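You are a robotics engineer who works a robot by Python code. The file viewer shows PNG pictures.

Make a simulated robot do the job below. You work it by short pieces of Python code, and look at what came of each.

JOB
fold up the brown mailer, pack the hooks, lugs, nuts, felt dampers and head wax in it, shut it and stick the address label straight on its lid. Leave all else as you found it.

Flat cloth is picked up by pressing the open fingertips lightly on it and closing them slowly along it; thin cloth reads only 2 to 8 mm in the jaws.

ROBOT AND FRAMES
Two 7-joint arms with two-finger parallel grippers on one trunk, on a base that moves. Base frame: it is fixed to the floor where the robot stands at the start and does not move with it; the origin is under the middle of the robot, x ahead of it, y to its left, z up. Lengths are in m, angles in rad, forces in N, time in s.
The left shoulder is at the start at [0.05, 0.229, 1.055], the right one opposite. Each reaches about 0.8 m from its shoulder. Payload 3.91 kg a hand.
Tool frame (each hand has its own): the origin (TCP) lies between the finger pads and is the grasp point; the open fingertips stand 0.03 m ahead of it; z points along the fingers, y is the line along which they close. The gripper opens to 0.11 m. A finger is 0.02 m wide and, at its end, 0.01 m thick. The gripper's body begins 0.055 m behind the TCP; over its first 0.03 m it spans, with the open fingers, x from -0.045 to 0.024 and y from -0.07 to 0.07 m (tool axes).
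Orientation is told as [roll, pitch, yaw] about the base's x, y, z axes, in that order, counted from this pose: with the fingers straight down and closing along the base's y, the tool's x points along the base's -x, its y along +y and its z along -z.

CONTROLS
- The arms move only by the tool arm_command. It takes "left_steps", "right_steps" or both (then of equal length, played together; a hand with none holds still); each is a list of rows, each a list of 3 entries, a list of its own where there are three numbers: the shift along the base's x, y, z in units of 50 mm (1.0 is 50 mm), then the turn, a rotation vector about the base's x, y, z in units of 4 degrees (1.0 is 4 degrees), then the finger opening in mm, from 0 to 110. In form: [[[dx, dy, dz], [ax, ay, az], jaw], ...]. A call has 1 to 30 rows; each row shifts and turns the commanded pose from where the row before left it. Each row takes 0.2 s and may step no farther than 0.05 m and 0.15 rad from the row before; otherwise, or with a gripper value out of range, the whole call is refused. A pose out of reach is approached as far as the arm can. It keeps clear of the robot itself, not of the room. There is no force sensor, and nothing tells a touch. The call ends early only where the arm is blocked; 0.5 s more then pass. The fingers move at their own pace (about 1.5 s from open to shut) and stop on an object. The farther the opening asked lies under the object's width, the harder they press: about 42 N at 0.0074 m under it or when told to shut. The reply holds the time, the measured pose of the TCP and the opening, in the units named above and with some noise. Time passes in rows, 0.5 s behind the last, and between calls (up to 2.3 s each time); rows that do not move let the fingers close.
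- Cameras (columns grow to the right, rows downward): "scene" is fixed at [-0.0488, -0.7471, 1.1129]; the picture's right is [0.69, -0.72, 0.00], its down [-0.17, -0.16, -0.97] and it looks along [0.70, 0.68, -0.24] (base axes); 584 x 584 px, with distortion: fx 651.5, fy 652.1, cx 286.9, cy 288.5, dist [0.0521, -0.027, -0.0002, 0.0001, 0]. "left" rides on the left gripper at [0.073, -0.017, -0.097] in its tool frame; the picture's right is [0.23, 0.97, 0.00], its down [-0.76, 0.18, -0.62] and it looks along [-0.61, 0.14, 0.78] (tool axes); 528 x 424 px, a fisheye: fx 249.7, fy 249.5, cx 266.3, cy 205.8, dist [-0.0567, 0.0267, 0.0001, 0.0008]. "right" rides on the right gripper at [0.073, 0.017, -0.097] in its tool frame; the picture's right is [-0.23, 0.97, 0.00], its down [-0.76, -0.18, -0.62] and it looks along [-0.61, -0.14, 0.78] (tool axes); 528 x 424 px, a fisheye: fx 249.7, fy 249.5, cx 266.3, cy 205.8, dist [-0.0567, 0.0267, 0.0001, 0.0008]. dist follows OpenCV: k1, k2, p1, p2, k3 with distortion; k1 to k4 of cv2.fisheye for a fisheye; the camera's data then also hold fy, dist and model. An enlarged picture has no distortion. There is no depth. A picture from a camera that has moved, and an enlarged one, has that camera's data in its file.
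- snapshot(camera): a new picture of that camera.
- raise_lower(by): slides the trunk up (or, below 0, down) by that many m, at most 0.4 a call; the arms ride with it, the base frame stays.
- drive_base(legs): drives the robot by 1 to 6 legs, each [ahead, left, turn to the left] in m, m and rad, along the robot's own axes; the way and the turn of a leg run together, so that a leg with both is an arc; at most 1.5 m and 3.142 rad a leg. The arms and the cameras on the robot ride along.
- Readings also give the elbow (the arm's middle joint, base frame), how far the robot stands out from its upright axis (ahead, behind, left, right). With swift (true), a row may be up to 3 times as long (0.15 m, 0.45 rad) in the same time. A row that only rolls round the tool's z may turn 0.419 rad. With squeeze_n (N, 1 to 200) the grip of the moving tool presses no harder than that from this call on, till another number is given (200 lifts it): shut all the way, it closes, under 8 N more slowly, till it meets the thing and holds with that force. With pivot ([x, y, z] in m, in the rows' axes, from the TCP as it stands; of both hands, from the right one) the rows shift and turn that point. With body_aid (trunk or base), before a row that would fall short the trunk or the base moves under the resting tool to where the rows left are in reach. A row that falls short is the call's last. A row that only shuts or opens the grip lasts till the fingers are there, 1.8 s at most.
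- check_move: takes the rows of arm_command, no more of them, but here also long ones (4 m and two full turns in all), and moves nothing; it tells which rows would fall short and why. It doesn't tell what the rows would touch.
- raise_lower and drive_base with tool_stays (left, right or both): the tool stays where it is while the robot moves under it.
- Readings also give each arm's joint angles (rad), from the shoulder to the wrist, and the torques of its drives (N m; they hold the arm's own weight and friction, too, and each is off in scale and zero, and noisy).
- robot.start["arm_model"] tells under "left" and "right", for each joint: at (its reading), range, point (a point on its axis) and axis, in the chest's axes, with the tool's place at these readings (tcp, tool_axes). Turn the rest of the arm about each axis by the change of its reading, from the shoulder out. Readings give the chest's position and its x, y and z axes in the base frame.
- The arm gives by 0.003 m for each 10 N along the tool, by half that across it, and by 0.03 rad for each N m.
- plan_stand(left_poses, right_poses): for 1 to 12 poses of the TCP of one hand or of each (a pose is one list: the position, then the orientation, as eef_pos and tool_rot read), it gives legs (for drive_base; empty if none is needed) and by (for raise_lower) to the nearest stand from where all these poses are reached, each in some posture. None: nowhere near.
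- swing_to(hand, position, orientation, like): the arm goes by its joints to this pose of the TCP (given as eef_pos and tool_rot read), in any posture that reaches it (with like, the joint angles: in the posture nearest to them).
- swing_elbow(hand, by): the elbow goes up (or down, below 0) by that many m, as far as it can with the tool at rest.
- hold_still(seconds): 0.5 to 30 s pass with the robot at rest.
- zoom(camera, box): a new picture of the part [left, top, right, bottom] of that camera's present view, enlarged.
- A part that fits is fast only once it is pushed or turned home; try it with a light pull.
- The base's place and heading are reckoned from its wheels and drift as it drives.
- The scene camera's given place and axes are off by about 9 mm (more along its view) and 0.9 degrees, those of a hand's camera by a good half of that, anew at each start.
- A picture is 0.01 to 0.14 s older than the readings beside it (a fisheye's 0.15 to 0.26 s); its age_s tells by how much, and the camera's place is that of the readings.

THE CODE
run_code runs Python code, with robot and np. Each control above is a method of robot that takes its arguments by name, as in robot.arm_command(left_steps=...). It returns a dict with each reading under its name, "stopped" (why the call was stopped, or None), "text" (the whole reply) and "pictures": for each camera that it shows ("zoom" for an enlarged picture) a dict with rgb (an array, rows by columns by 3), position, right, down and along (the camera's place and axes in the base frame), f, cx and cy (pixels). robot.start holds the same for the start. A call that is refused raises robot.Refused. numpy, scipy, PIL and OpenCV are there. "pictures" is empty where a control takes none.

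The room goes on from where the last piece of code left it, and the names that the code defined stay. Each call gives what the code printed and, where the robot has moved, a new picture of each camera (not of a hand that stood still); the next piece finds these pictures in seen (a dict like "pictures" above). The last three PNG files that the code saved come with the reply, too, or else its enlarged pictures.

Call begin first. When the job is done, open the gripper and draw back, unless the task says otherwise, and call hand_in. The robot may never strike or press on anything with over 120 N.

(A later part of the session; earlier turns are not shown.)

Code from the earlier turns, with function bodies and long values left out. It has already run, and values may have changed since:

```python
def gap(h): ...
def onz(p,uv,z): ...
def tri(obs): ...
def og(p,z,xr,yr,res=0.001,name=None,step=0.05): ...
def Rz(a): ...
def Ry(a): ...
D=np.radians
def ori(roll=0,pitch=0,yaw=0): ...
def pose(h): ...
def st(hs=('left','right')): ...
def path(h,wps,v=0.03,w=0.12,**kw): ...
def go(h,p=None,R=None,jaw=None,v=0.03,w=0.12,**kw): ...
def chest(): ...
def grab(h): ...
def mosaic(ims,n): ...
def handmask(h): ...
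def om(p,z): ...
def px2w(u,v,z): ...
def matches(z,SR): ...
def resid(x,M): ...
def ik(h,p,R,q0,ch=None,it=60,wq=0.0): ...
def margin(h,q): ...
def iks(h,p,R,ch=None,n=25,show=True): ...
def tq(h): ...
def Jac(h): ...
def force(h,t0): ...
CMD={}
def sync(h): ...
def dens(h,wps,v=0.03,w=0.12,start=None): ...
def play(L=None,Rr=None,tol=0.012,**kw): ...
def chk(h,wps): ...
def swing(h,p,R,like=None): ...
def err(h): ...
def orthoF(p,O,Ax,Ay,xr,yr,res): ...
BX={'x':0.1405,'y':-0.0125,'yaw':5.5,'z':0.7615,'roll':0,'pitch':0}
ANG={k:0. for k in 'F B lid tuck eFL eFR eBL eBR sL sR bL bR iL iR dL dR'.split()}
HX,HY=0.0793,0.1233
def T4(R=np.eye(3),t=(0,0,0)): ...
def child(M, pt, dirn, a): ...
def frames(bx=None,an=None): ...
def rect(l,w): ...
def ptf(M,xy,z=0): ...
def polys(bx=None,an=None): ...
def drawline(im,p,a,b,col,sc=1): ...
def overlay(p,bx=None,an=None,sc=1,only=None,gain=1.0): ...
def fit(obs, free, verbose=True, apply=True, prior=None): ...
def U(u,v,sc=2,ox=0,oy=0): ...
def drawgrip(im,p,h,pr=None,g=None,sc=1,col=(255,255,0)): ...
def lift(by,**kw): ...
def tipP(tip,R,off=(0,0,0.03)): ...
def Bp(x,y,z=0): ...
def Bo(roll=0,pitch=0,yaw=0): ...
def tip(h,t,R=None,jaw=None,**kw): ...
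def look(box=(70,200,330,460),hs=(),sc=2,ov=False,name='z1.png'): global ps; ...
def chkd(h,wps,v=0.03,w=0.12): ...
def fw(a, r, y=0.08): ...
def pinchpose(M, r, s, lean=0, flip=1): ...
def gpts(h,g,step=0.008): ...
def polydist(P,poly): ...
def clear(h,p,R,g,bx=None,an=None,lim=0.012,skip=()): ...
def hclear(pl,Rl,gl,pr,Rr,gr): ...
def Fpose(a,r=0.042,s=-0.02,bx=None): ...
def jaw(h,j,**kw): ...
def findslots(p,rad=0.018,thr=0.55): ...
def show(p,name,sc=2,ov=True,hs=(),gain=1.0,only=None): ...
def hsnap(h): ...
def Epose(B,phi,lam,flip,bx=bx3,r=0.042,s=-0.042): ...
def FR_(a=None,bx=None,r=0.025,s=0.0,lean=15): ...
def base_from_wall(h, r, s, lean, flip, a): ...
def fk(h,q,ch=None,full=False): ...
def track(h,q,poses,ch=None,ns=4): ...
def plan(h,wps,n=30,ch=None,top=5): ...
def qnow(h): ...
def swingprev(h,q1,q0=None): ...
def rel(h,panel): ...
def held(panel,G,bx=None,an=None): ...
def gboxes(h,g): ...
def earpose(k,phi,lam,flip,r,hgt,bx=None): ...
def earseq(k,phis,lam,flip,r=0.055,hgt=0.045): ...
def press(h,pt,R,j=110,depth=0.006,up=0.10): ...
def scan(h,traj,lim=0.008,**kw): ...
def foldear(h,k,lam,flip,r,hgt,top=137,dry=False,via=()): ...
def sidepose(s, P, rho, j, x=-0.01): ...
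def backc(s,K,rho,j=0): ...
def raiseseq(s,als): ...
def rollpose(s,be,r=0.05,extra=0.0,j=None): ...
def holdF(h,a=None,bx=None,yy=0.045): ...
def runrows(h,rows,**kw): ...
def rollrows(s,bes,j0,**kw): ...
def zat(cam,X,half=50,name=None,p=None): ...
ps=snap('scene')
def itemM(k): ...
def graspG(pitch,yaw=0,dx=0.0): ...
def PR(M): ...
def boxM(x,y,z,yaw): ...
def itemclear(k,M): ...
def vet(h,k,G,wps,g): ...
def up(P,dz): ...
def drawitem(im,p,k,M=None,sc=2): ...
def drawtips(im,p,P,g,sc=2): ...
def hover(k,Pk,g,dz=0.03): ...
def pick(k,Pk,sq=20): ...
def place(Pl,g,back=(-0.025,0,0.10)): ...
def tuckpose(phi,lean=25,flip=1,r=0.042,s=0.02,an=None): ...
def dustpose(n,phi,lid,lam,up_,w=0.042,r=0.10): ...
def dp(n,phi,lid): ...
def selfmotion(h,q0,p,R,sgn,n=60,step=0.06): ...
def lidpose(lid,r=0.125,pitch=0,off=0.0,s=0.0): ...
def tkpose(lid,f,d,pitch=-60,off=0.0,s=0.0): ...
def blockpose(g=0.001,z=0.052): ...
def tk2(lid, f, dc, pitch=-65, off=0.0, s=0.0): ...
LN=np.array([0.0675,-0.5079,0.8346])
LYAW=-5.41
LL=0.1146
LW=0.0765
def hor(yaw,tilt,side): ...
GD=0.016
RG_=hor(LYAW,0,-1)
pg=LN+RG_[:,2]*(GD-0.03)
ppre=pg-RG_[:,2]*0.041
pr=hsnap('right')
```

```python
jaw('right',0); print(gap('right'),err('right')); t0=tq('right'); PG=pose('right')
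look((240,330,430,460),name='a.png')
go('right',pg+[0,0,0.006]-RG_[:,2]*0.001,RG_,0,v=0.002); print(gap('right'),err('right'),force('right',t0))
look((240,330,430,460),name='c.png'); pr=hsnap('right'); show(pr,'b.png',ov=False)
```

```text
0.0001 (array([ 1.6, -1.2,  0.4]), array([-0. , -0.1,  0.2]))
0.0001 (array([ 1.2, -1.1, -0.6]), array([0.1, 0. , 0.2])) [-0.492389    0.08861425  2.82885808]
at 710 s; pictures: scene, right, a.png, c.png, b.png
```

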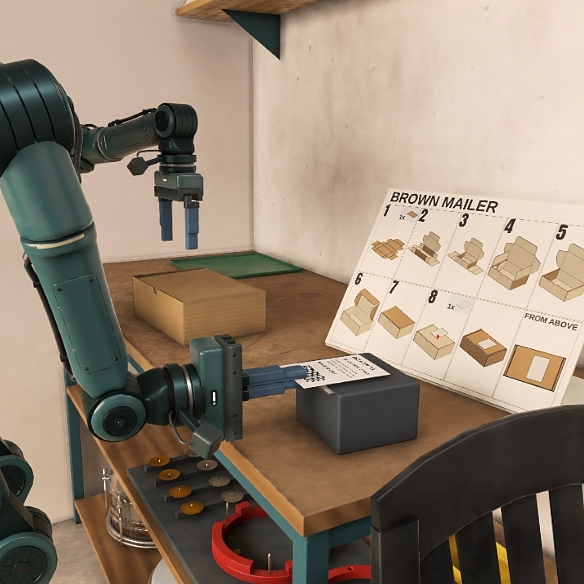

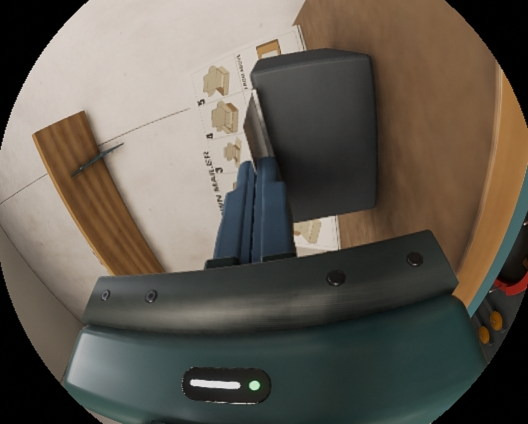

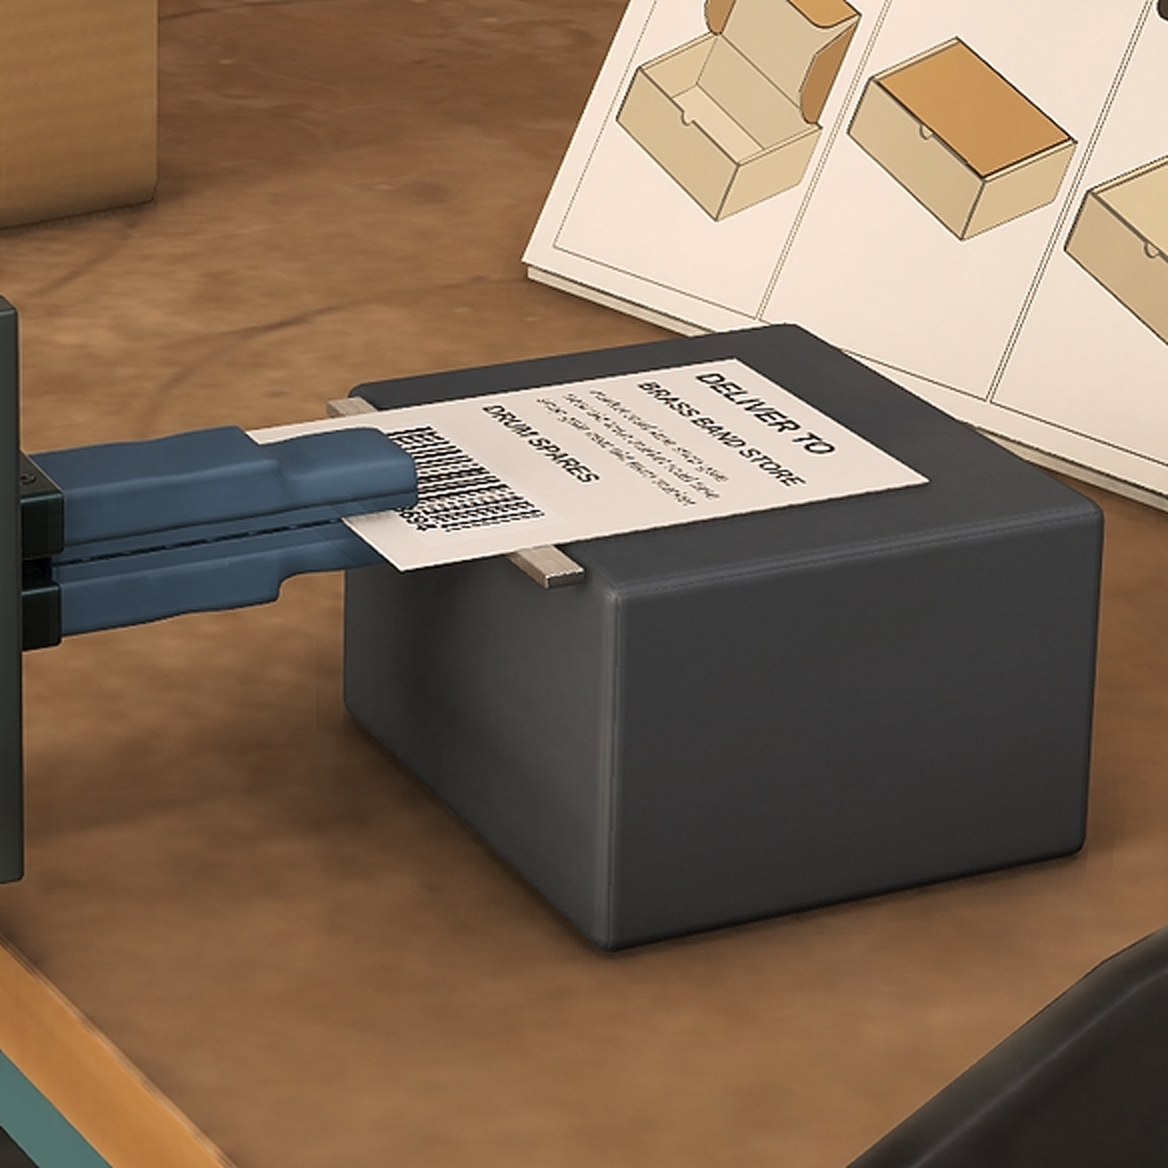

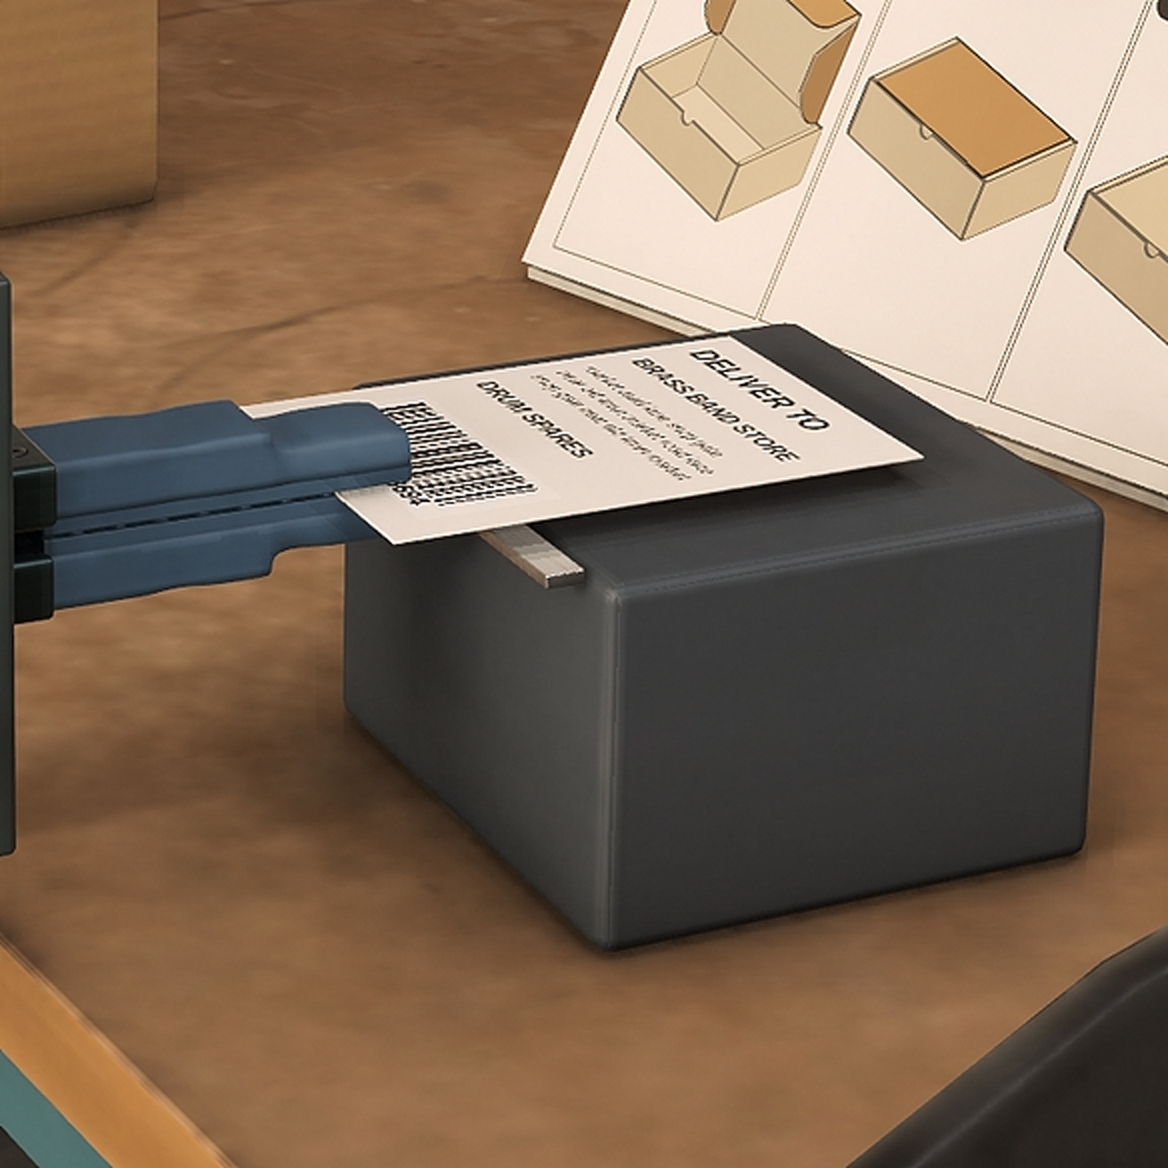

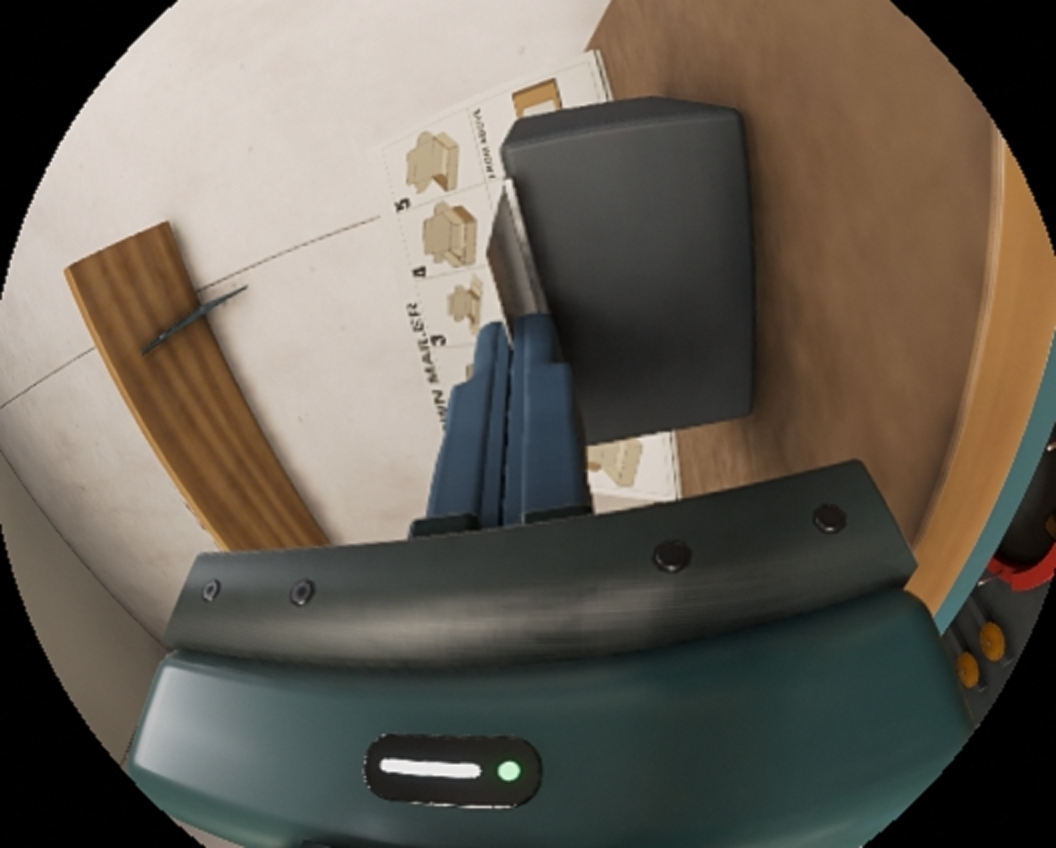

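```python
pG,RGm=PG
RL0=Rz(D(LYAW)); LCEN=LN+RL0[:,0]*LL/2
GL=np.linalg.inv(T4(RGm,pG))@T4(RL0,LCEN); print(np.round(GL,4))
go('right',pg+[-0.005,0,0.065],RG_,0,v=0.015)
go('left',Bp(0.035,0.0,0.20),Bo(0,0,0),110,v=0.025)
pl=hsnap('left'); show(pl,'a.png',ov=False); look((120,230,280,370),name='c.png'); og(pl,0.8395,(0.04,0.25),(-0.14,0.15),0.00025,'b.png'); st()
```

```text
[[ 2.60e-03 -1.00e+00 -0.00e+00 -8.00e-04]
 [ 1.20e-03  0.00e+00 -1.00e+00  5.00e-04]
 [ 1.00e+00  2.60e-03  1.20e-03  6.96e-02]
 [ 0.00e+00  0.00e+00  0.00e+00  1.00e+00]]
left [0.1772 0.0071 0.9605] [-0.2  0.7  4.4] gap 0.1098 q [ 1.21  0.09 -1.2   1.22  1.12 -1.74  1.08] el [0.   0.25 1.11]
right [ 0.05   -0.5073  0.9004] [-90.   -0.1  84.7] gap 0.0001 q [ 0.88  1.49 -2.06  1.7  -1.34 -1.22  1.32] el [-0.25 -0.53  1.17]
t 713.0 stopped None chest [-0.3355  0.0064  1.2099]
at 713 s; pictures: scene, right, left, a.png, c.png, b.png
```

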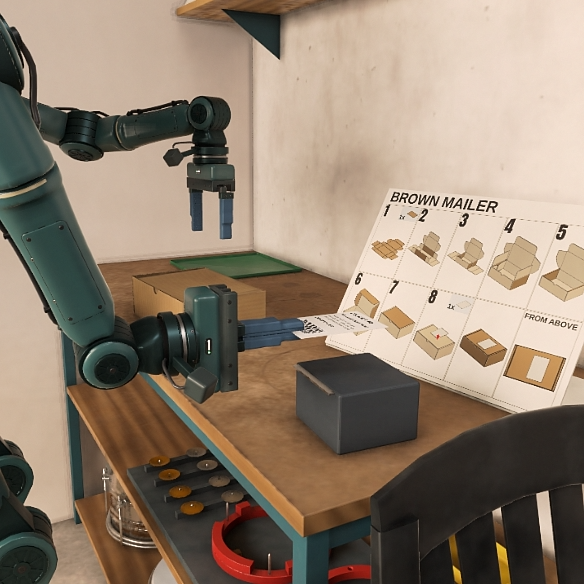

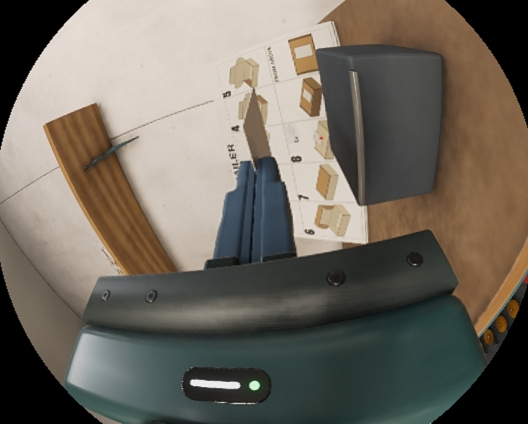

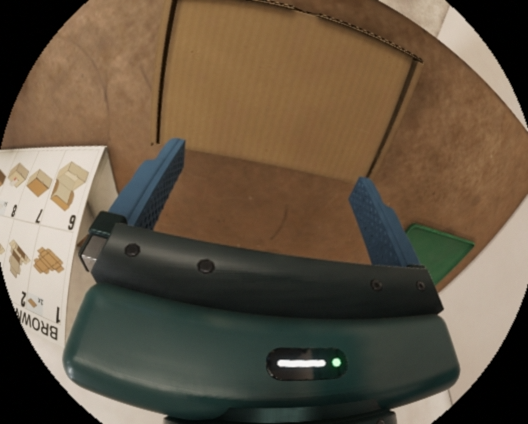

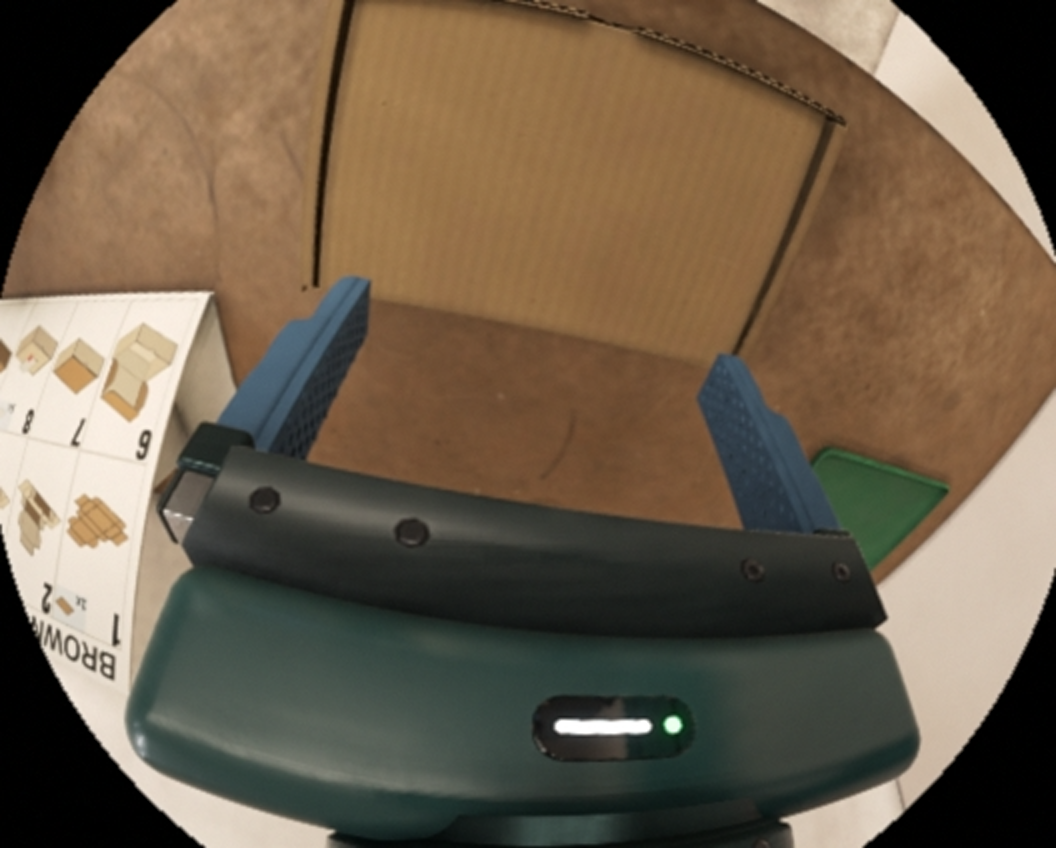

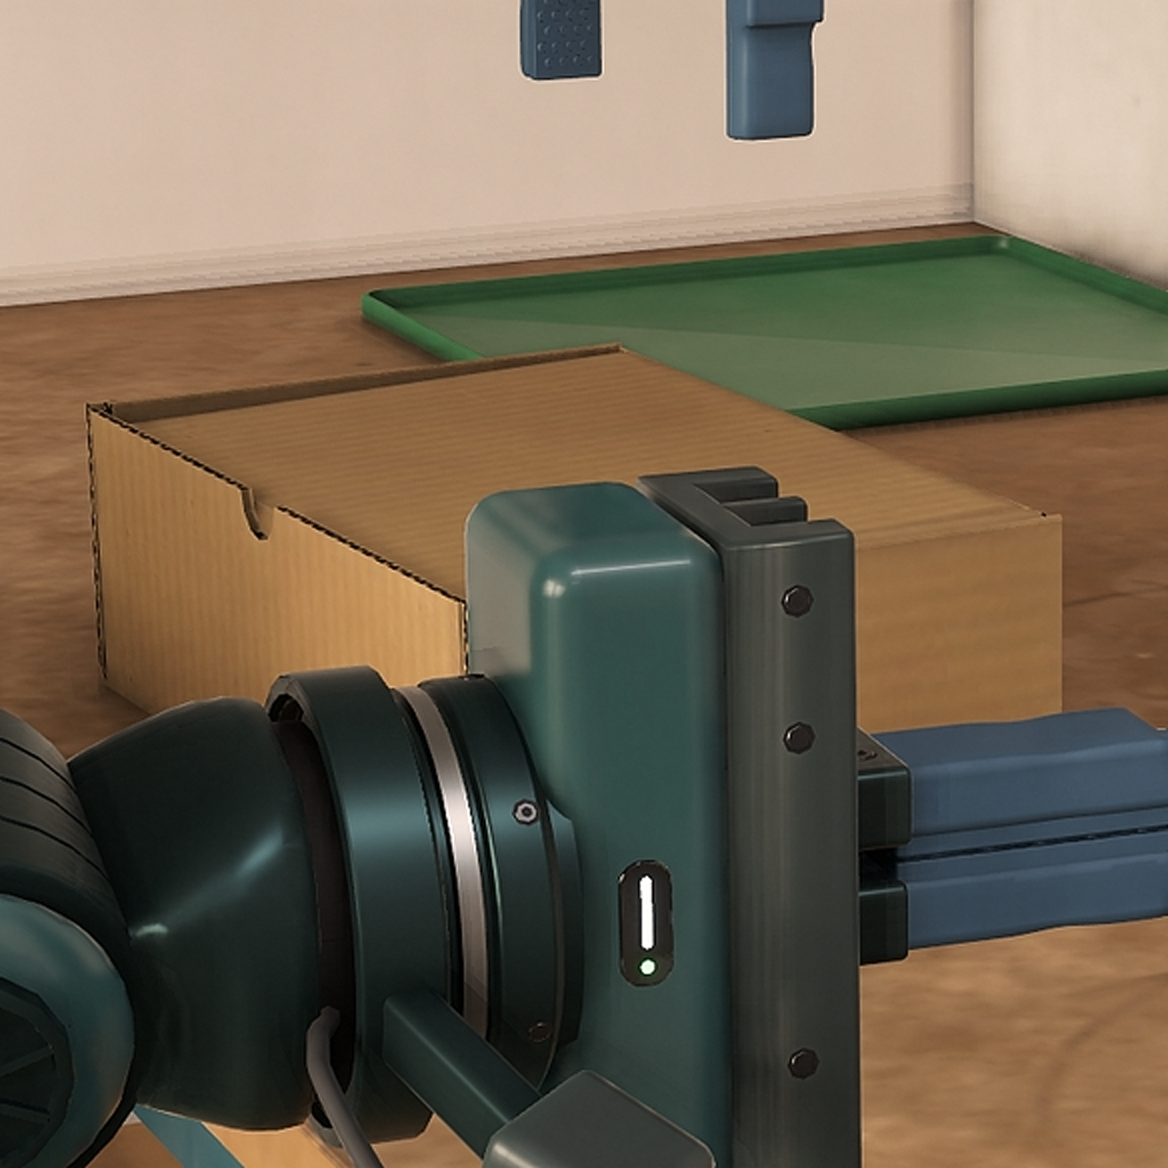

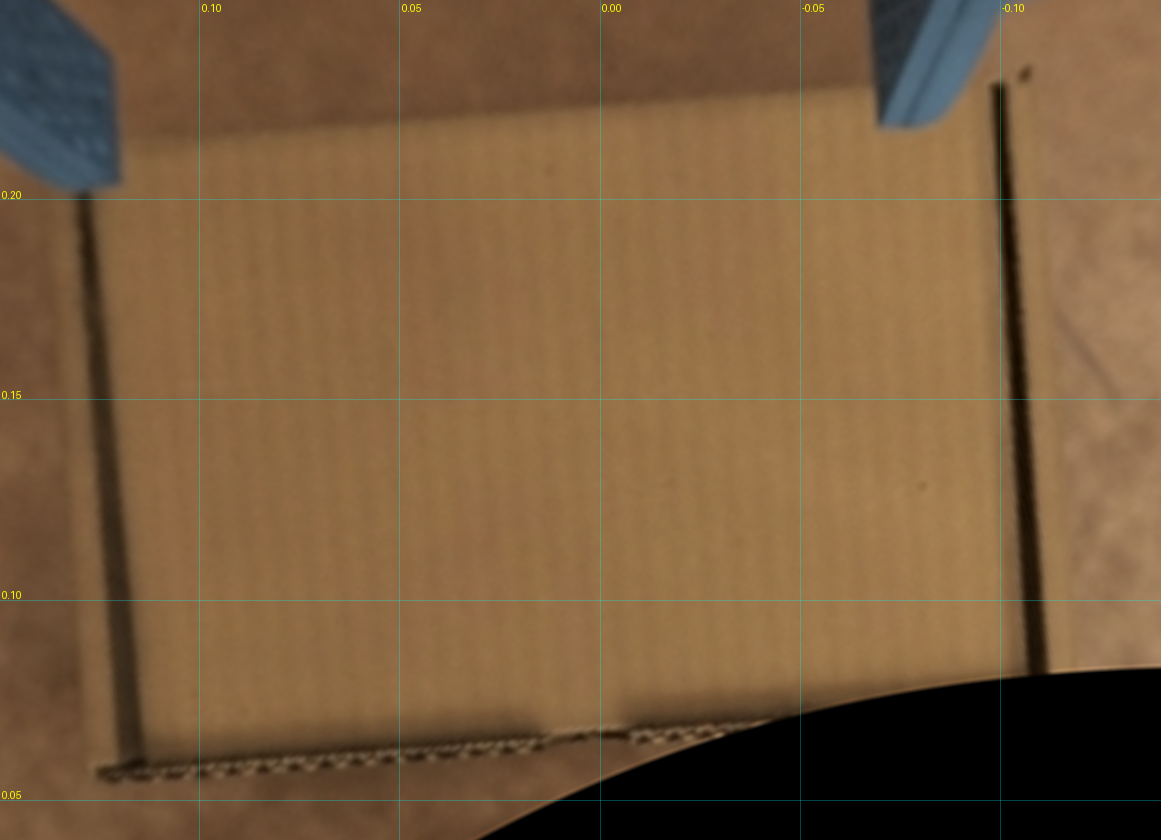

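```python
BX.update(x=0.1437,y=0.008,yaw=4.3); ANG['lid']=92.1
def lidz(bx_): return 0.8415-0.037*(HX-bx_)
def labelM(tilt,gap_,cx=0.0,cy=-0.02):
    R=Rz(D(BX['yaw']))@Ry(D(tilt)); far=Bp(cx+LL/2,cy,0); far[2]=lidz(cx+LL/2)+0.0004+gap_
    return T4(R,far-R[:,0]*LL/2)
def labelpose(tilt,gap_,**kw):
    M=labelM(tilt,gap_,**kw)@np.linalg.inv(GL); return M[:3,3],M[:3,:3]
def labelcorners(M): return ptf(M,[(-LL/2,LW/2),(LL/2,LW/2),(LL/2,-LW/2),(-LL/2,-LW/2)])
print(np.round(labelcorners(labelM(7.5,0)),4)); a=labelpose(7.5,0); print(np.round(a[0],4),clear('right',*a,5,lim=0.02))
h=labelpose(7.5,0.015)
wps=[(np.array([0.07,-0.30,0.90]),hor(0,3,-1),0),(h[0]+[0,0,0.02],h[1],0),(*h,0)]
go('left',Bp(0.005,0.0,0.225),Bo(0,0,0),110,v=0.025)
print(hclear(*CMD['left'],110,h[0]+[0,0,0.02],h[1],0)); t=chkd('right',wps+[(*a,0)]); print(t[:300])
if t.startswith('every'):
    path('right',wps[:2],v=0.025); path('right',wps[2:],v=0.008); st(); print(err('right'))
    pl=hsnap('left'); show(pl,'a.png',ov=False); look((120,220,280,370),name='c.png')
```

```text
[[ 0.0862  0.022   0.856 ]
 [ 0.1995  0.0305  0.8411]
 [ 0.2052 -0.0458  0.8411]
 [ 0.0919 -0.0543  0.856 ]]
[ 0.077  -0.0181  0.858 ] {'F': (3, 'fin+'), 'lid': (5, 'tip+'), 'tuck': (6, 'fin+')}
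(70, 'tip-', 'tip-')
every row is in reach
left [0.1484 0.006  0.9842] [-0.2  0.7  4.4] gap 0.1098 q [ 1.23  0.14 -1.2   1.38  1.18 -1.8   1.2 ] el [0.01 0.26 1.11]
right [ 0.0769 -0.0183  0.8722] [-82.7  -0.3  94.3] gap 0.0001 q [ 0.77  0.38 -1.86  1.83 -0.77 -1.6   0.28] el [-0.08 -0.32  0.99]
t 719.4 stopped None chest [-0.3367  0.0054  1.2099]
(array([-0.2, -0.2, -0.8]), array([ 0.3, -0.1, -0.1]))
at 720 s; pictures: scene, right, left, a.png, c.png
```

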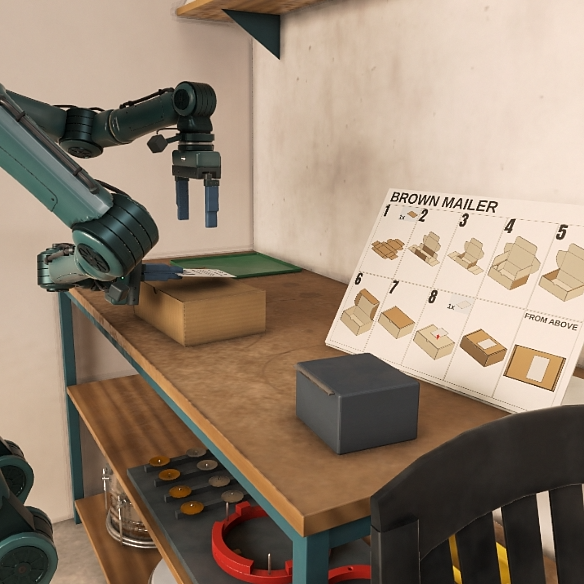

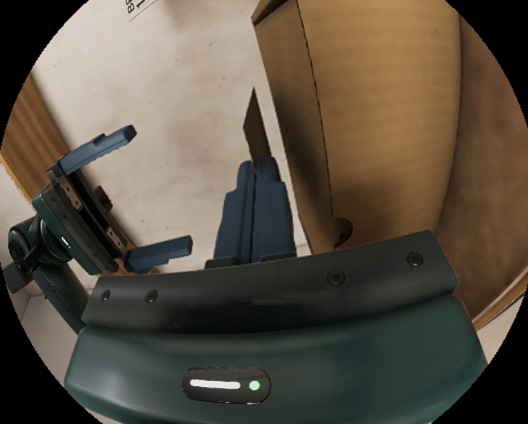

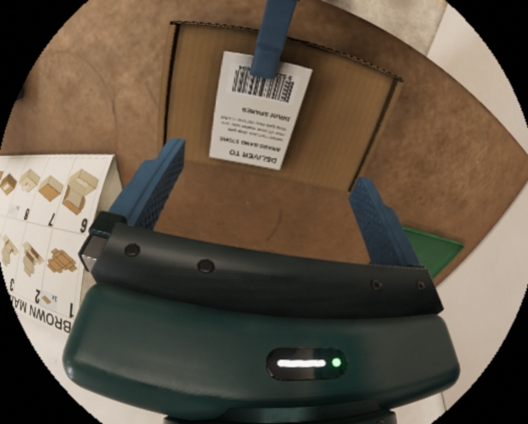

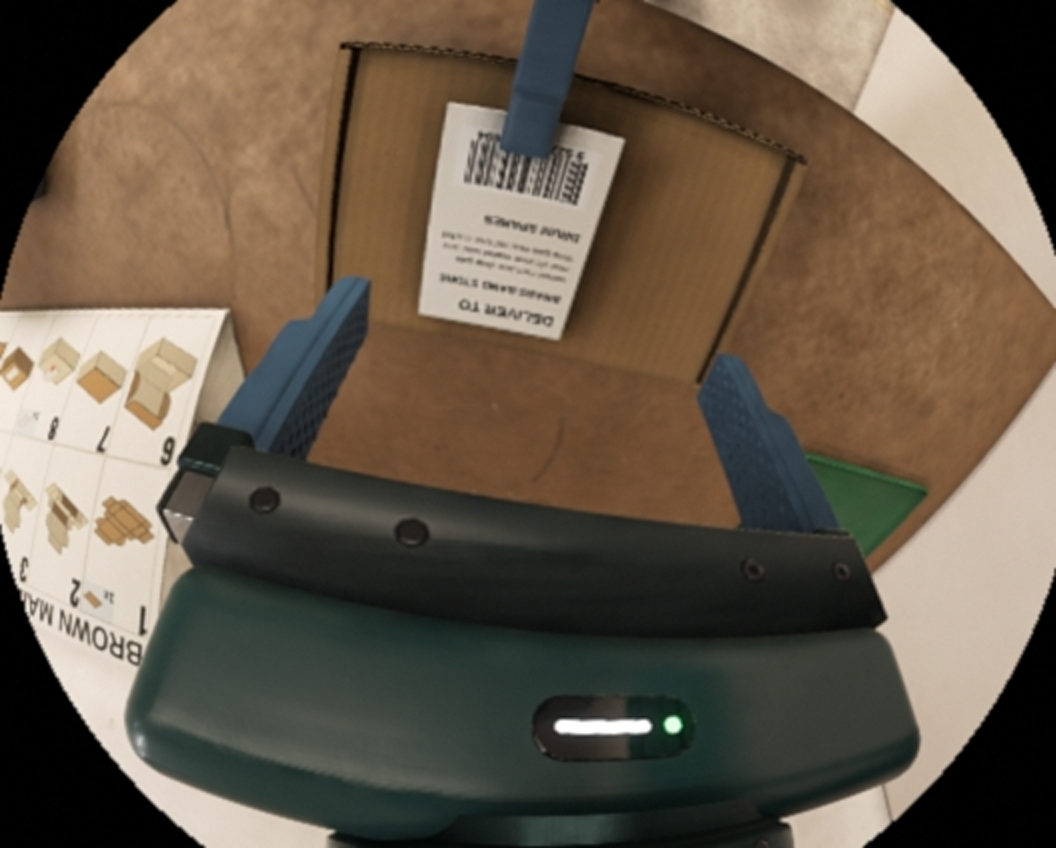

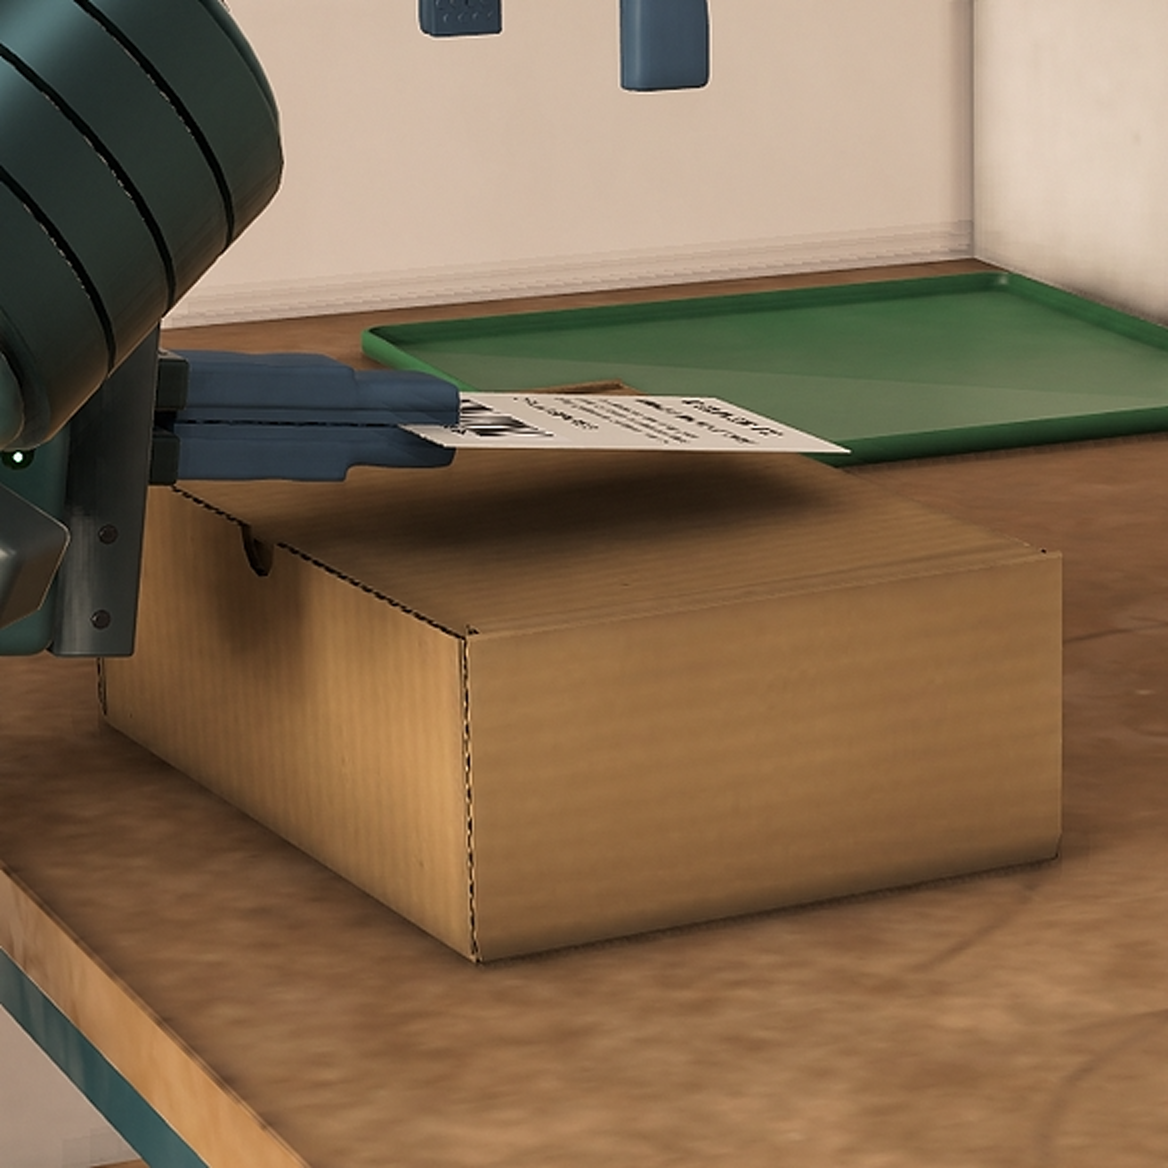

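```python
def toB(X): return (np.atleast_2d(X)-[BX['x'],BX['y'],0])@Rz(D(BX['yaw']))
pm,Rm=pose('right'); C=labelcorners(T4(Rm,pm)@GL); print('model',np.round(toB(C),4))
uv=[U(625,138),U(559,339),U(418,314),U(448,102)]
Q=np.array([np.ravel(onz(pl,u,c[2])) for u,c in zip(uv,C)]); QB=toB(Q); print(np.round(QB,4),QB.mean(0))
print('yaw',np.degrees(np.arctan2(*(QB[1]-QB[0])[[1,0]])),np.degrees(np.arctan2(*(QB[2]-QB[3])[[1,0]])))
for nm,u,z in (('FL',U(807,160),0.841),('FR',U(340,44),0.841),('gapBL',U(699,383),0.841),('gapFL',U(795,163),0.839),('gapFR',U(355,50),0.839),('gapBR',U(330,283),0.841)): print(nm,np.round(toB(np.ravel(onz(pl,u,z))),4))
for i,u in ((1,U(744,396)),(2,U(851,452)),(3,U(441,447))): r=tri([(pl,uv[i]),(ps,u)]); print(i,np.round(toB(r[0]),4),r[1])
```

```text
model [[-0.0564  0.0179  0.8705]
 [ 0.0572  0.0177  0.8558]
 [ 0.0571 -0.0588  0.8554]
 [-0.0566 -0.0586  0.8702]]
[[-0.0569  0.0183  0.8705]
 [ 0.057   0.019   0.8558]
 [ 0.0584 -0.0577  0.8554]
 [-0.0559 -0.0582  0.8702]] [ 6.43089919e-04 -1.96447391e-02  8.62957756e-01]
yaw 0.3560043388061345 0.23570327418563056
FL [[-0.0808  0.1226  0.841 ]]
FR [[-0.0793 -0.1226  0.841 ]]
gapBL [[0.0738 0.116  0.841 ]]
gapFL [[-0.076   0.1173  0.839 ]]
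gapFR [[-0.0764 -0.1148  0.839 ]]
gapBR [[ 0.0556 -0.1139  0.841 ]]
1 [[0.0631 0.0182 0.8535]] [array([-2.2,  3.5]), array([-7.5,  3.4])]
2 [[ 0.0589 -0.0578  0.8548]] [array([-0.1,  0.1]), array([-0.3,  0. ])]
3 [[-0.0555 -0.0584  0.8695]] [array([-0.2,  0.3]), array([-0.8, -0. ])]
at 720 s; pictures: none, as the robot has not moved
```

```python
go('right',*labelpose(7.5,0.004),0,v=0.004); print(err('right'))
Rs=Bo(0,0,0); ts=Bp(-0.0700,-0.0195,0); ts[2]=0.8435; psx=tipP(ts,Rs)
wl=[(psx+[0,0,0.06],Rs,50),(psx+[0,0,0.03],Rs,50),(psx,Rs,50)]
print(hclear(psx,Rs,50,*CMD['right'],5),clear('left',psx,Rs,50,lim=0.02)); t=chkd('left',wl); print(t[:500])
```

```text
(array([-0.1, -0.7, -1.9]), array([ 0.3, -0.1, -0.1]))
(12, 'fin-', 'fin-') {'F': (5, 'tip-'), 'lid': (7, 'tip+'), 'tuck': (8, 'tip+')}
every row is in reach
at 721 s; pictures: scene, right
```

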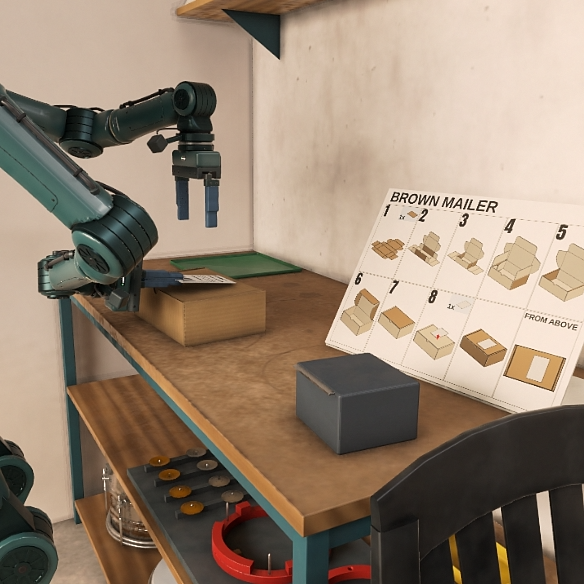

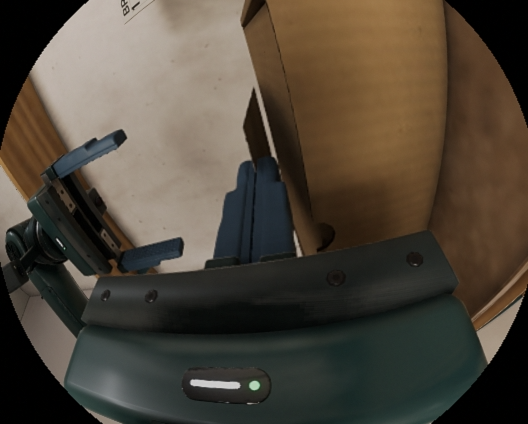

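```python
path('left',wl[:2],v=0.02); e=err('left'); print(e, np.round(toB(pose('left')[0]),4), np.round(toB(labelcorners(T4(pose('right')[1],pose('right')[0])@GL)),4))
pl=hsnap('left'); show(pl,'a.png',ov=False); look((110,210,260,340),name='c.png')
```

```text
(array([ 0.1, -2.7, -1.3]), array([-0.2,  0.7,  0.1])) [[-0.0701 -0.0222  0.9022]] [[-0.0565  0.0173  0.8583]
 [ 0.0572  0.0171  0.8436]
 [ 0.057  -0.0594  0.8432]
 [-0.0567 -0.0592  0.858 ]]
at 723 s; pictures: scene, left, a.png, c.png
```

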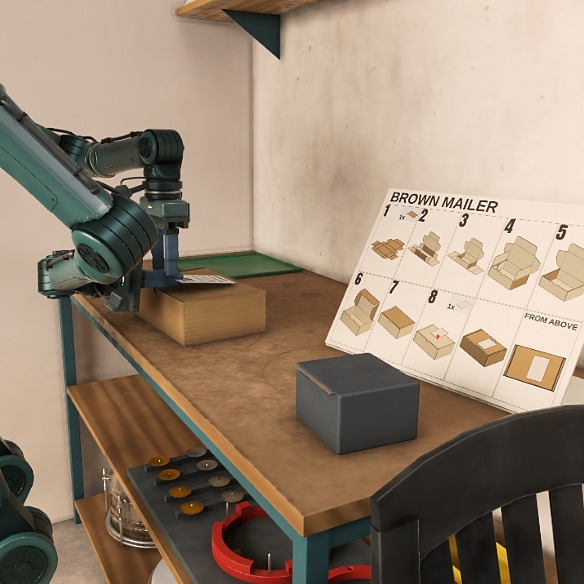

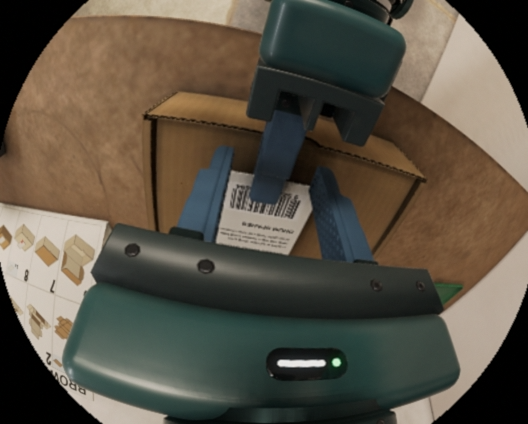

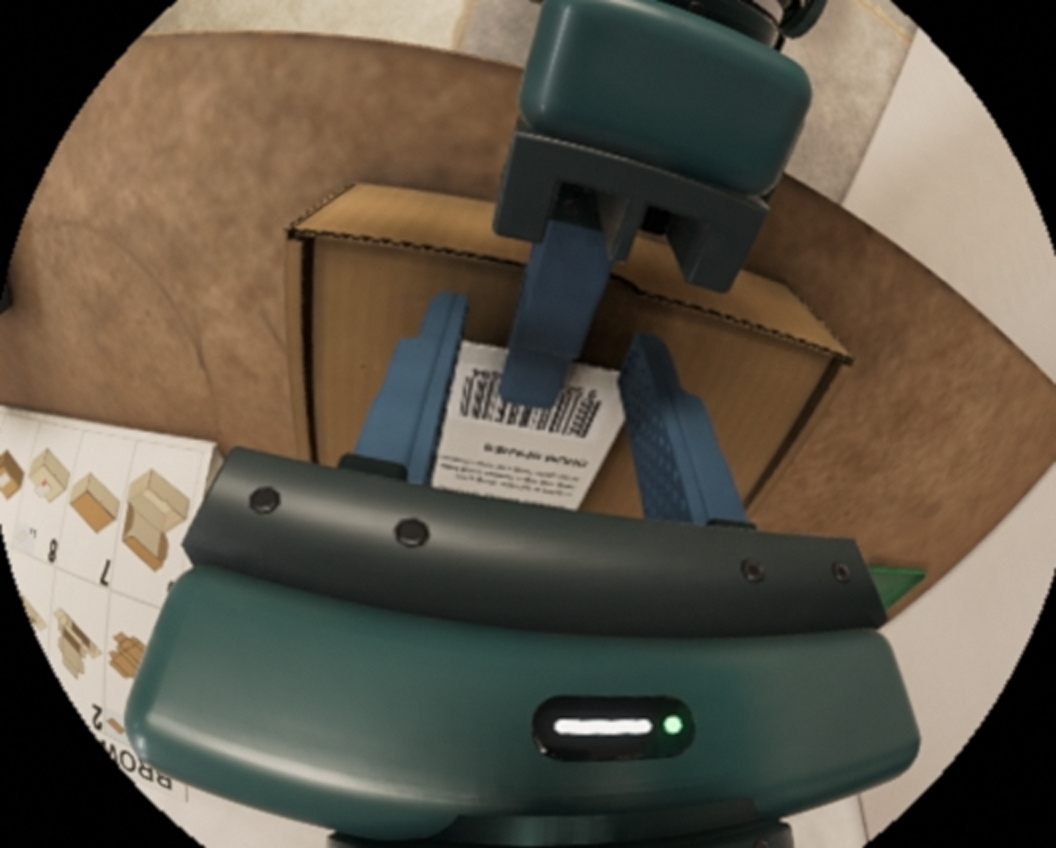

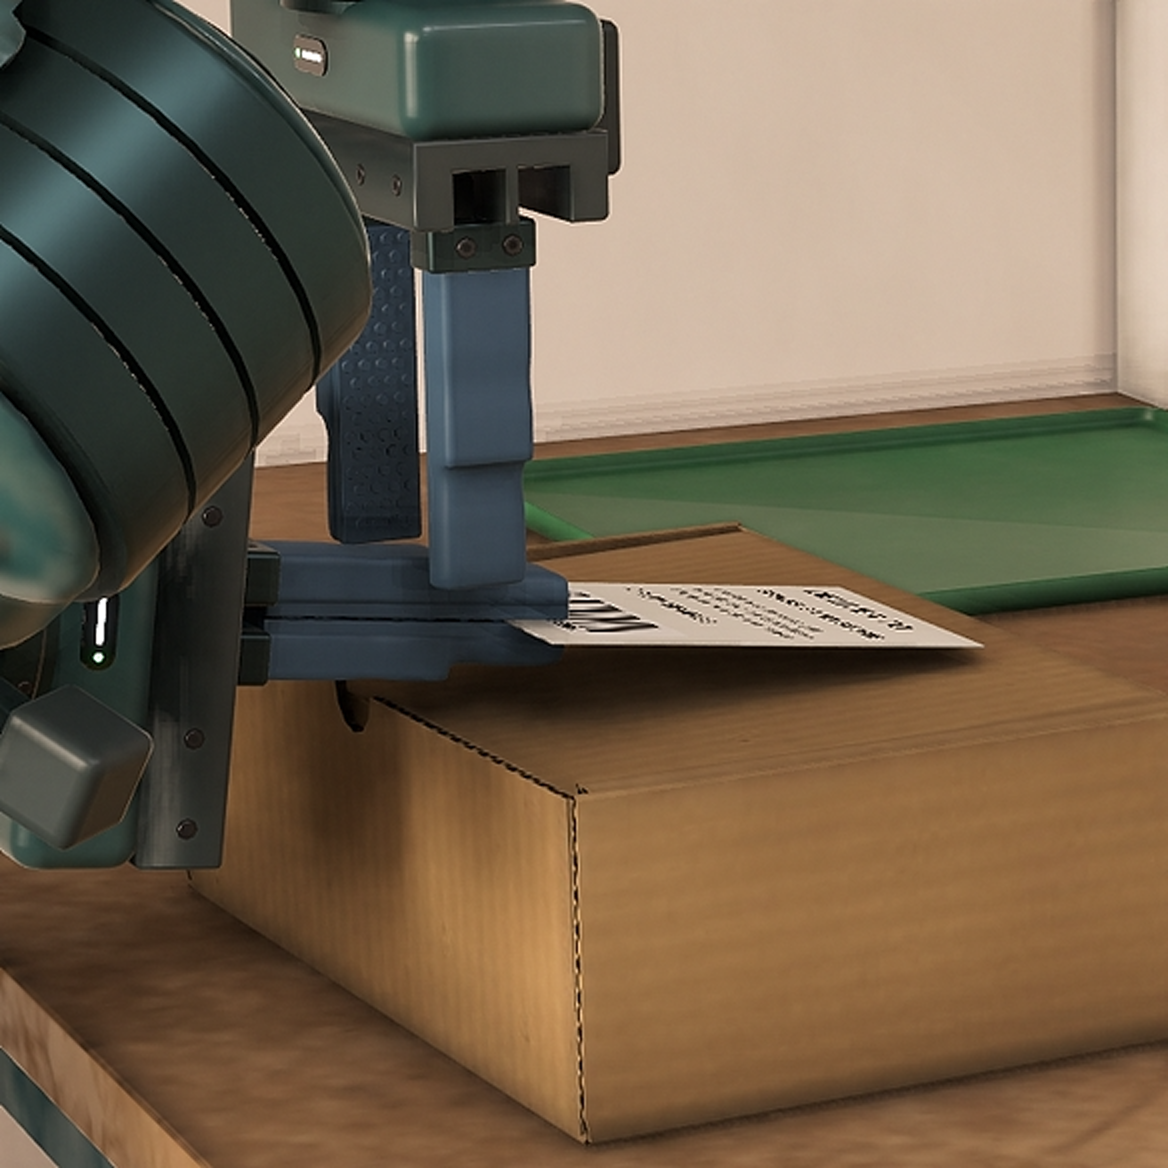

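```python
go('left',psx+[0,0.002,0.001],Rs,50,v=0.006); print(err('left'),np.round(toB(pose('left')[0]),4))
p,R=CMD['right']; go('right',p+[0,0,-0.001],R,0); 
jaw('right',5); print(gap('right'),err('right'))
pl=hsnap('left'); show(pl,'a.png',ov=False); look((140,240,260,320),name='c.png'); pr=hsnap('right'); show(pr,'b.png',ov=False,gain=1.3)
```

```text
(array([-2.1, -1. ,  0.4]), array([-0.2,  0.7,  0.1])) [[-0.072  -0.0184  0.8749]]
0.004 (array([-0.7, -0.9, -2.4]), array([ 0.3, -0.1, -0.1]))
at 727 s; pictures: scene, right, left, a.png, c.png, b.png
```

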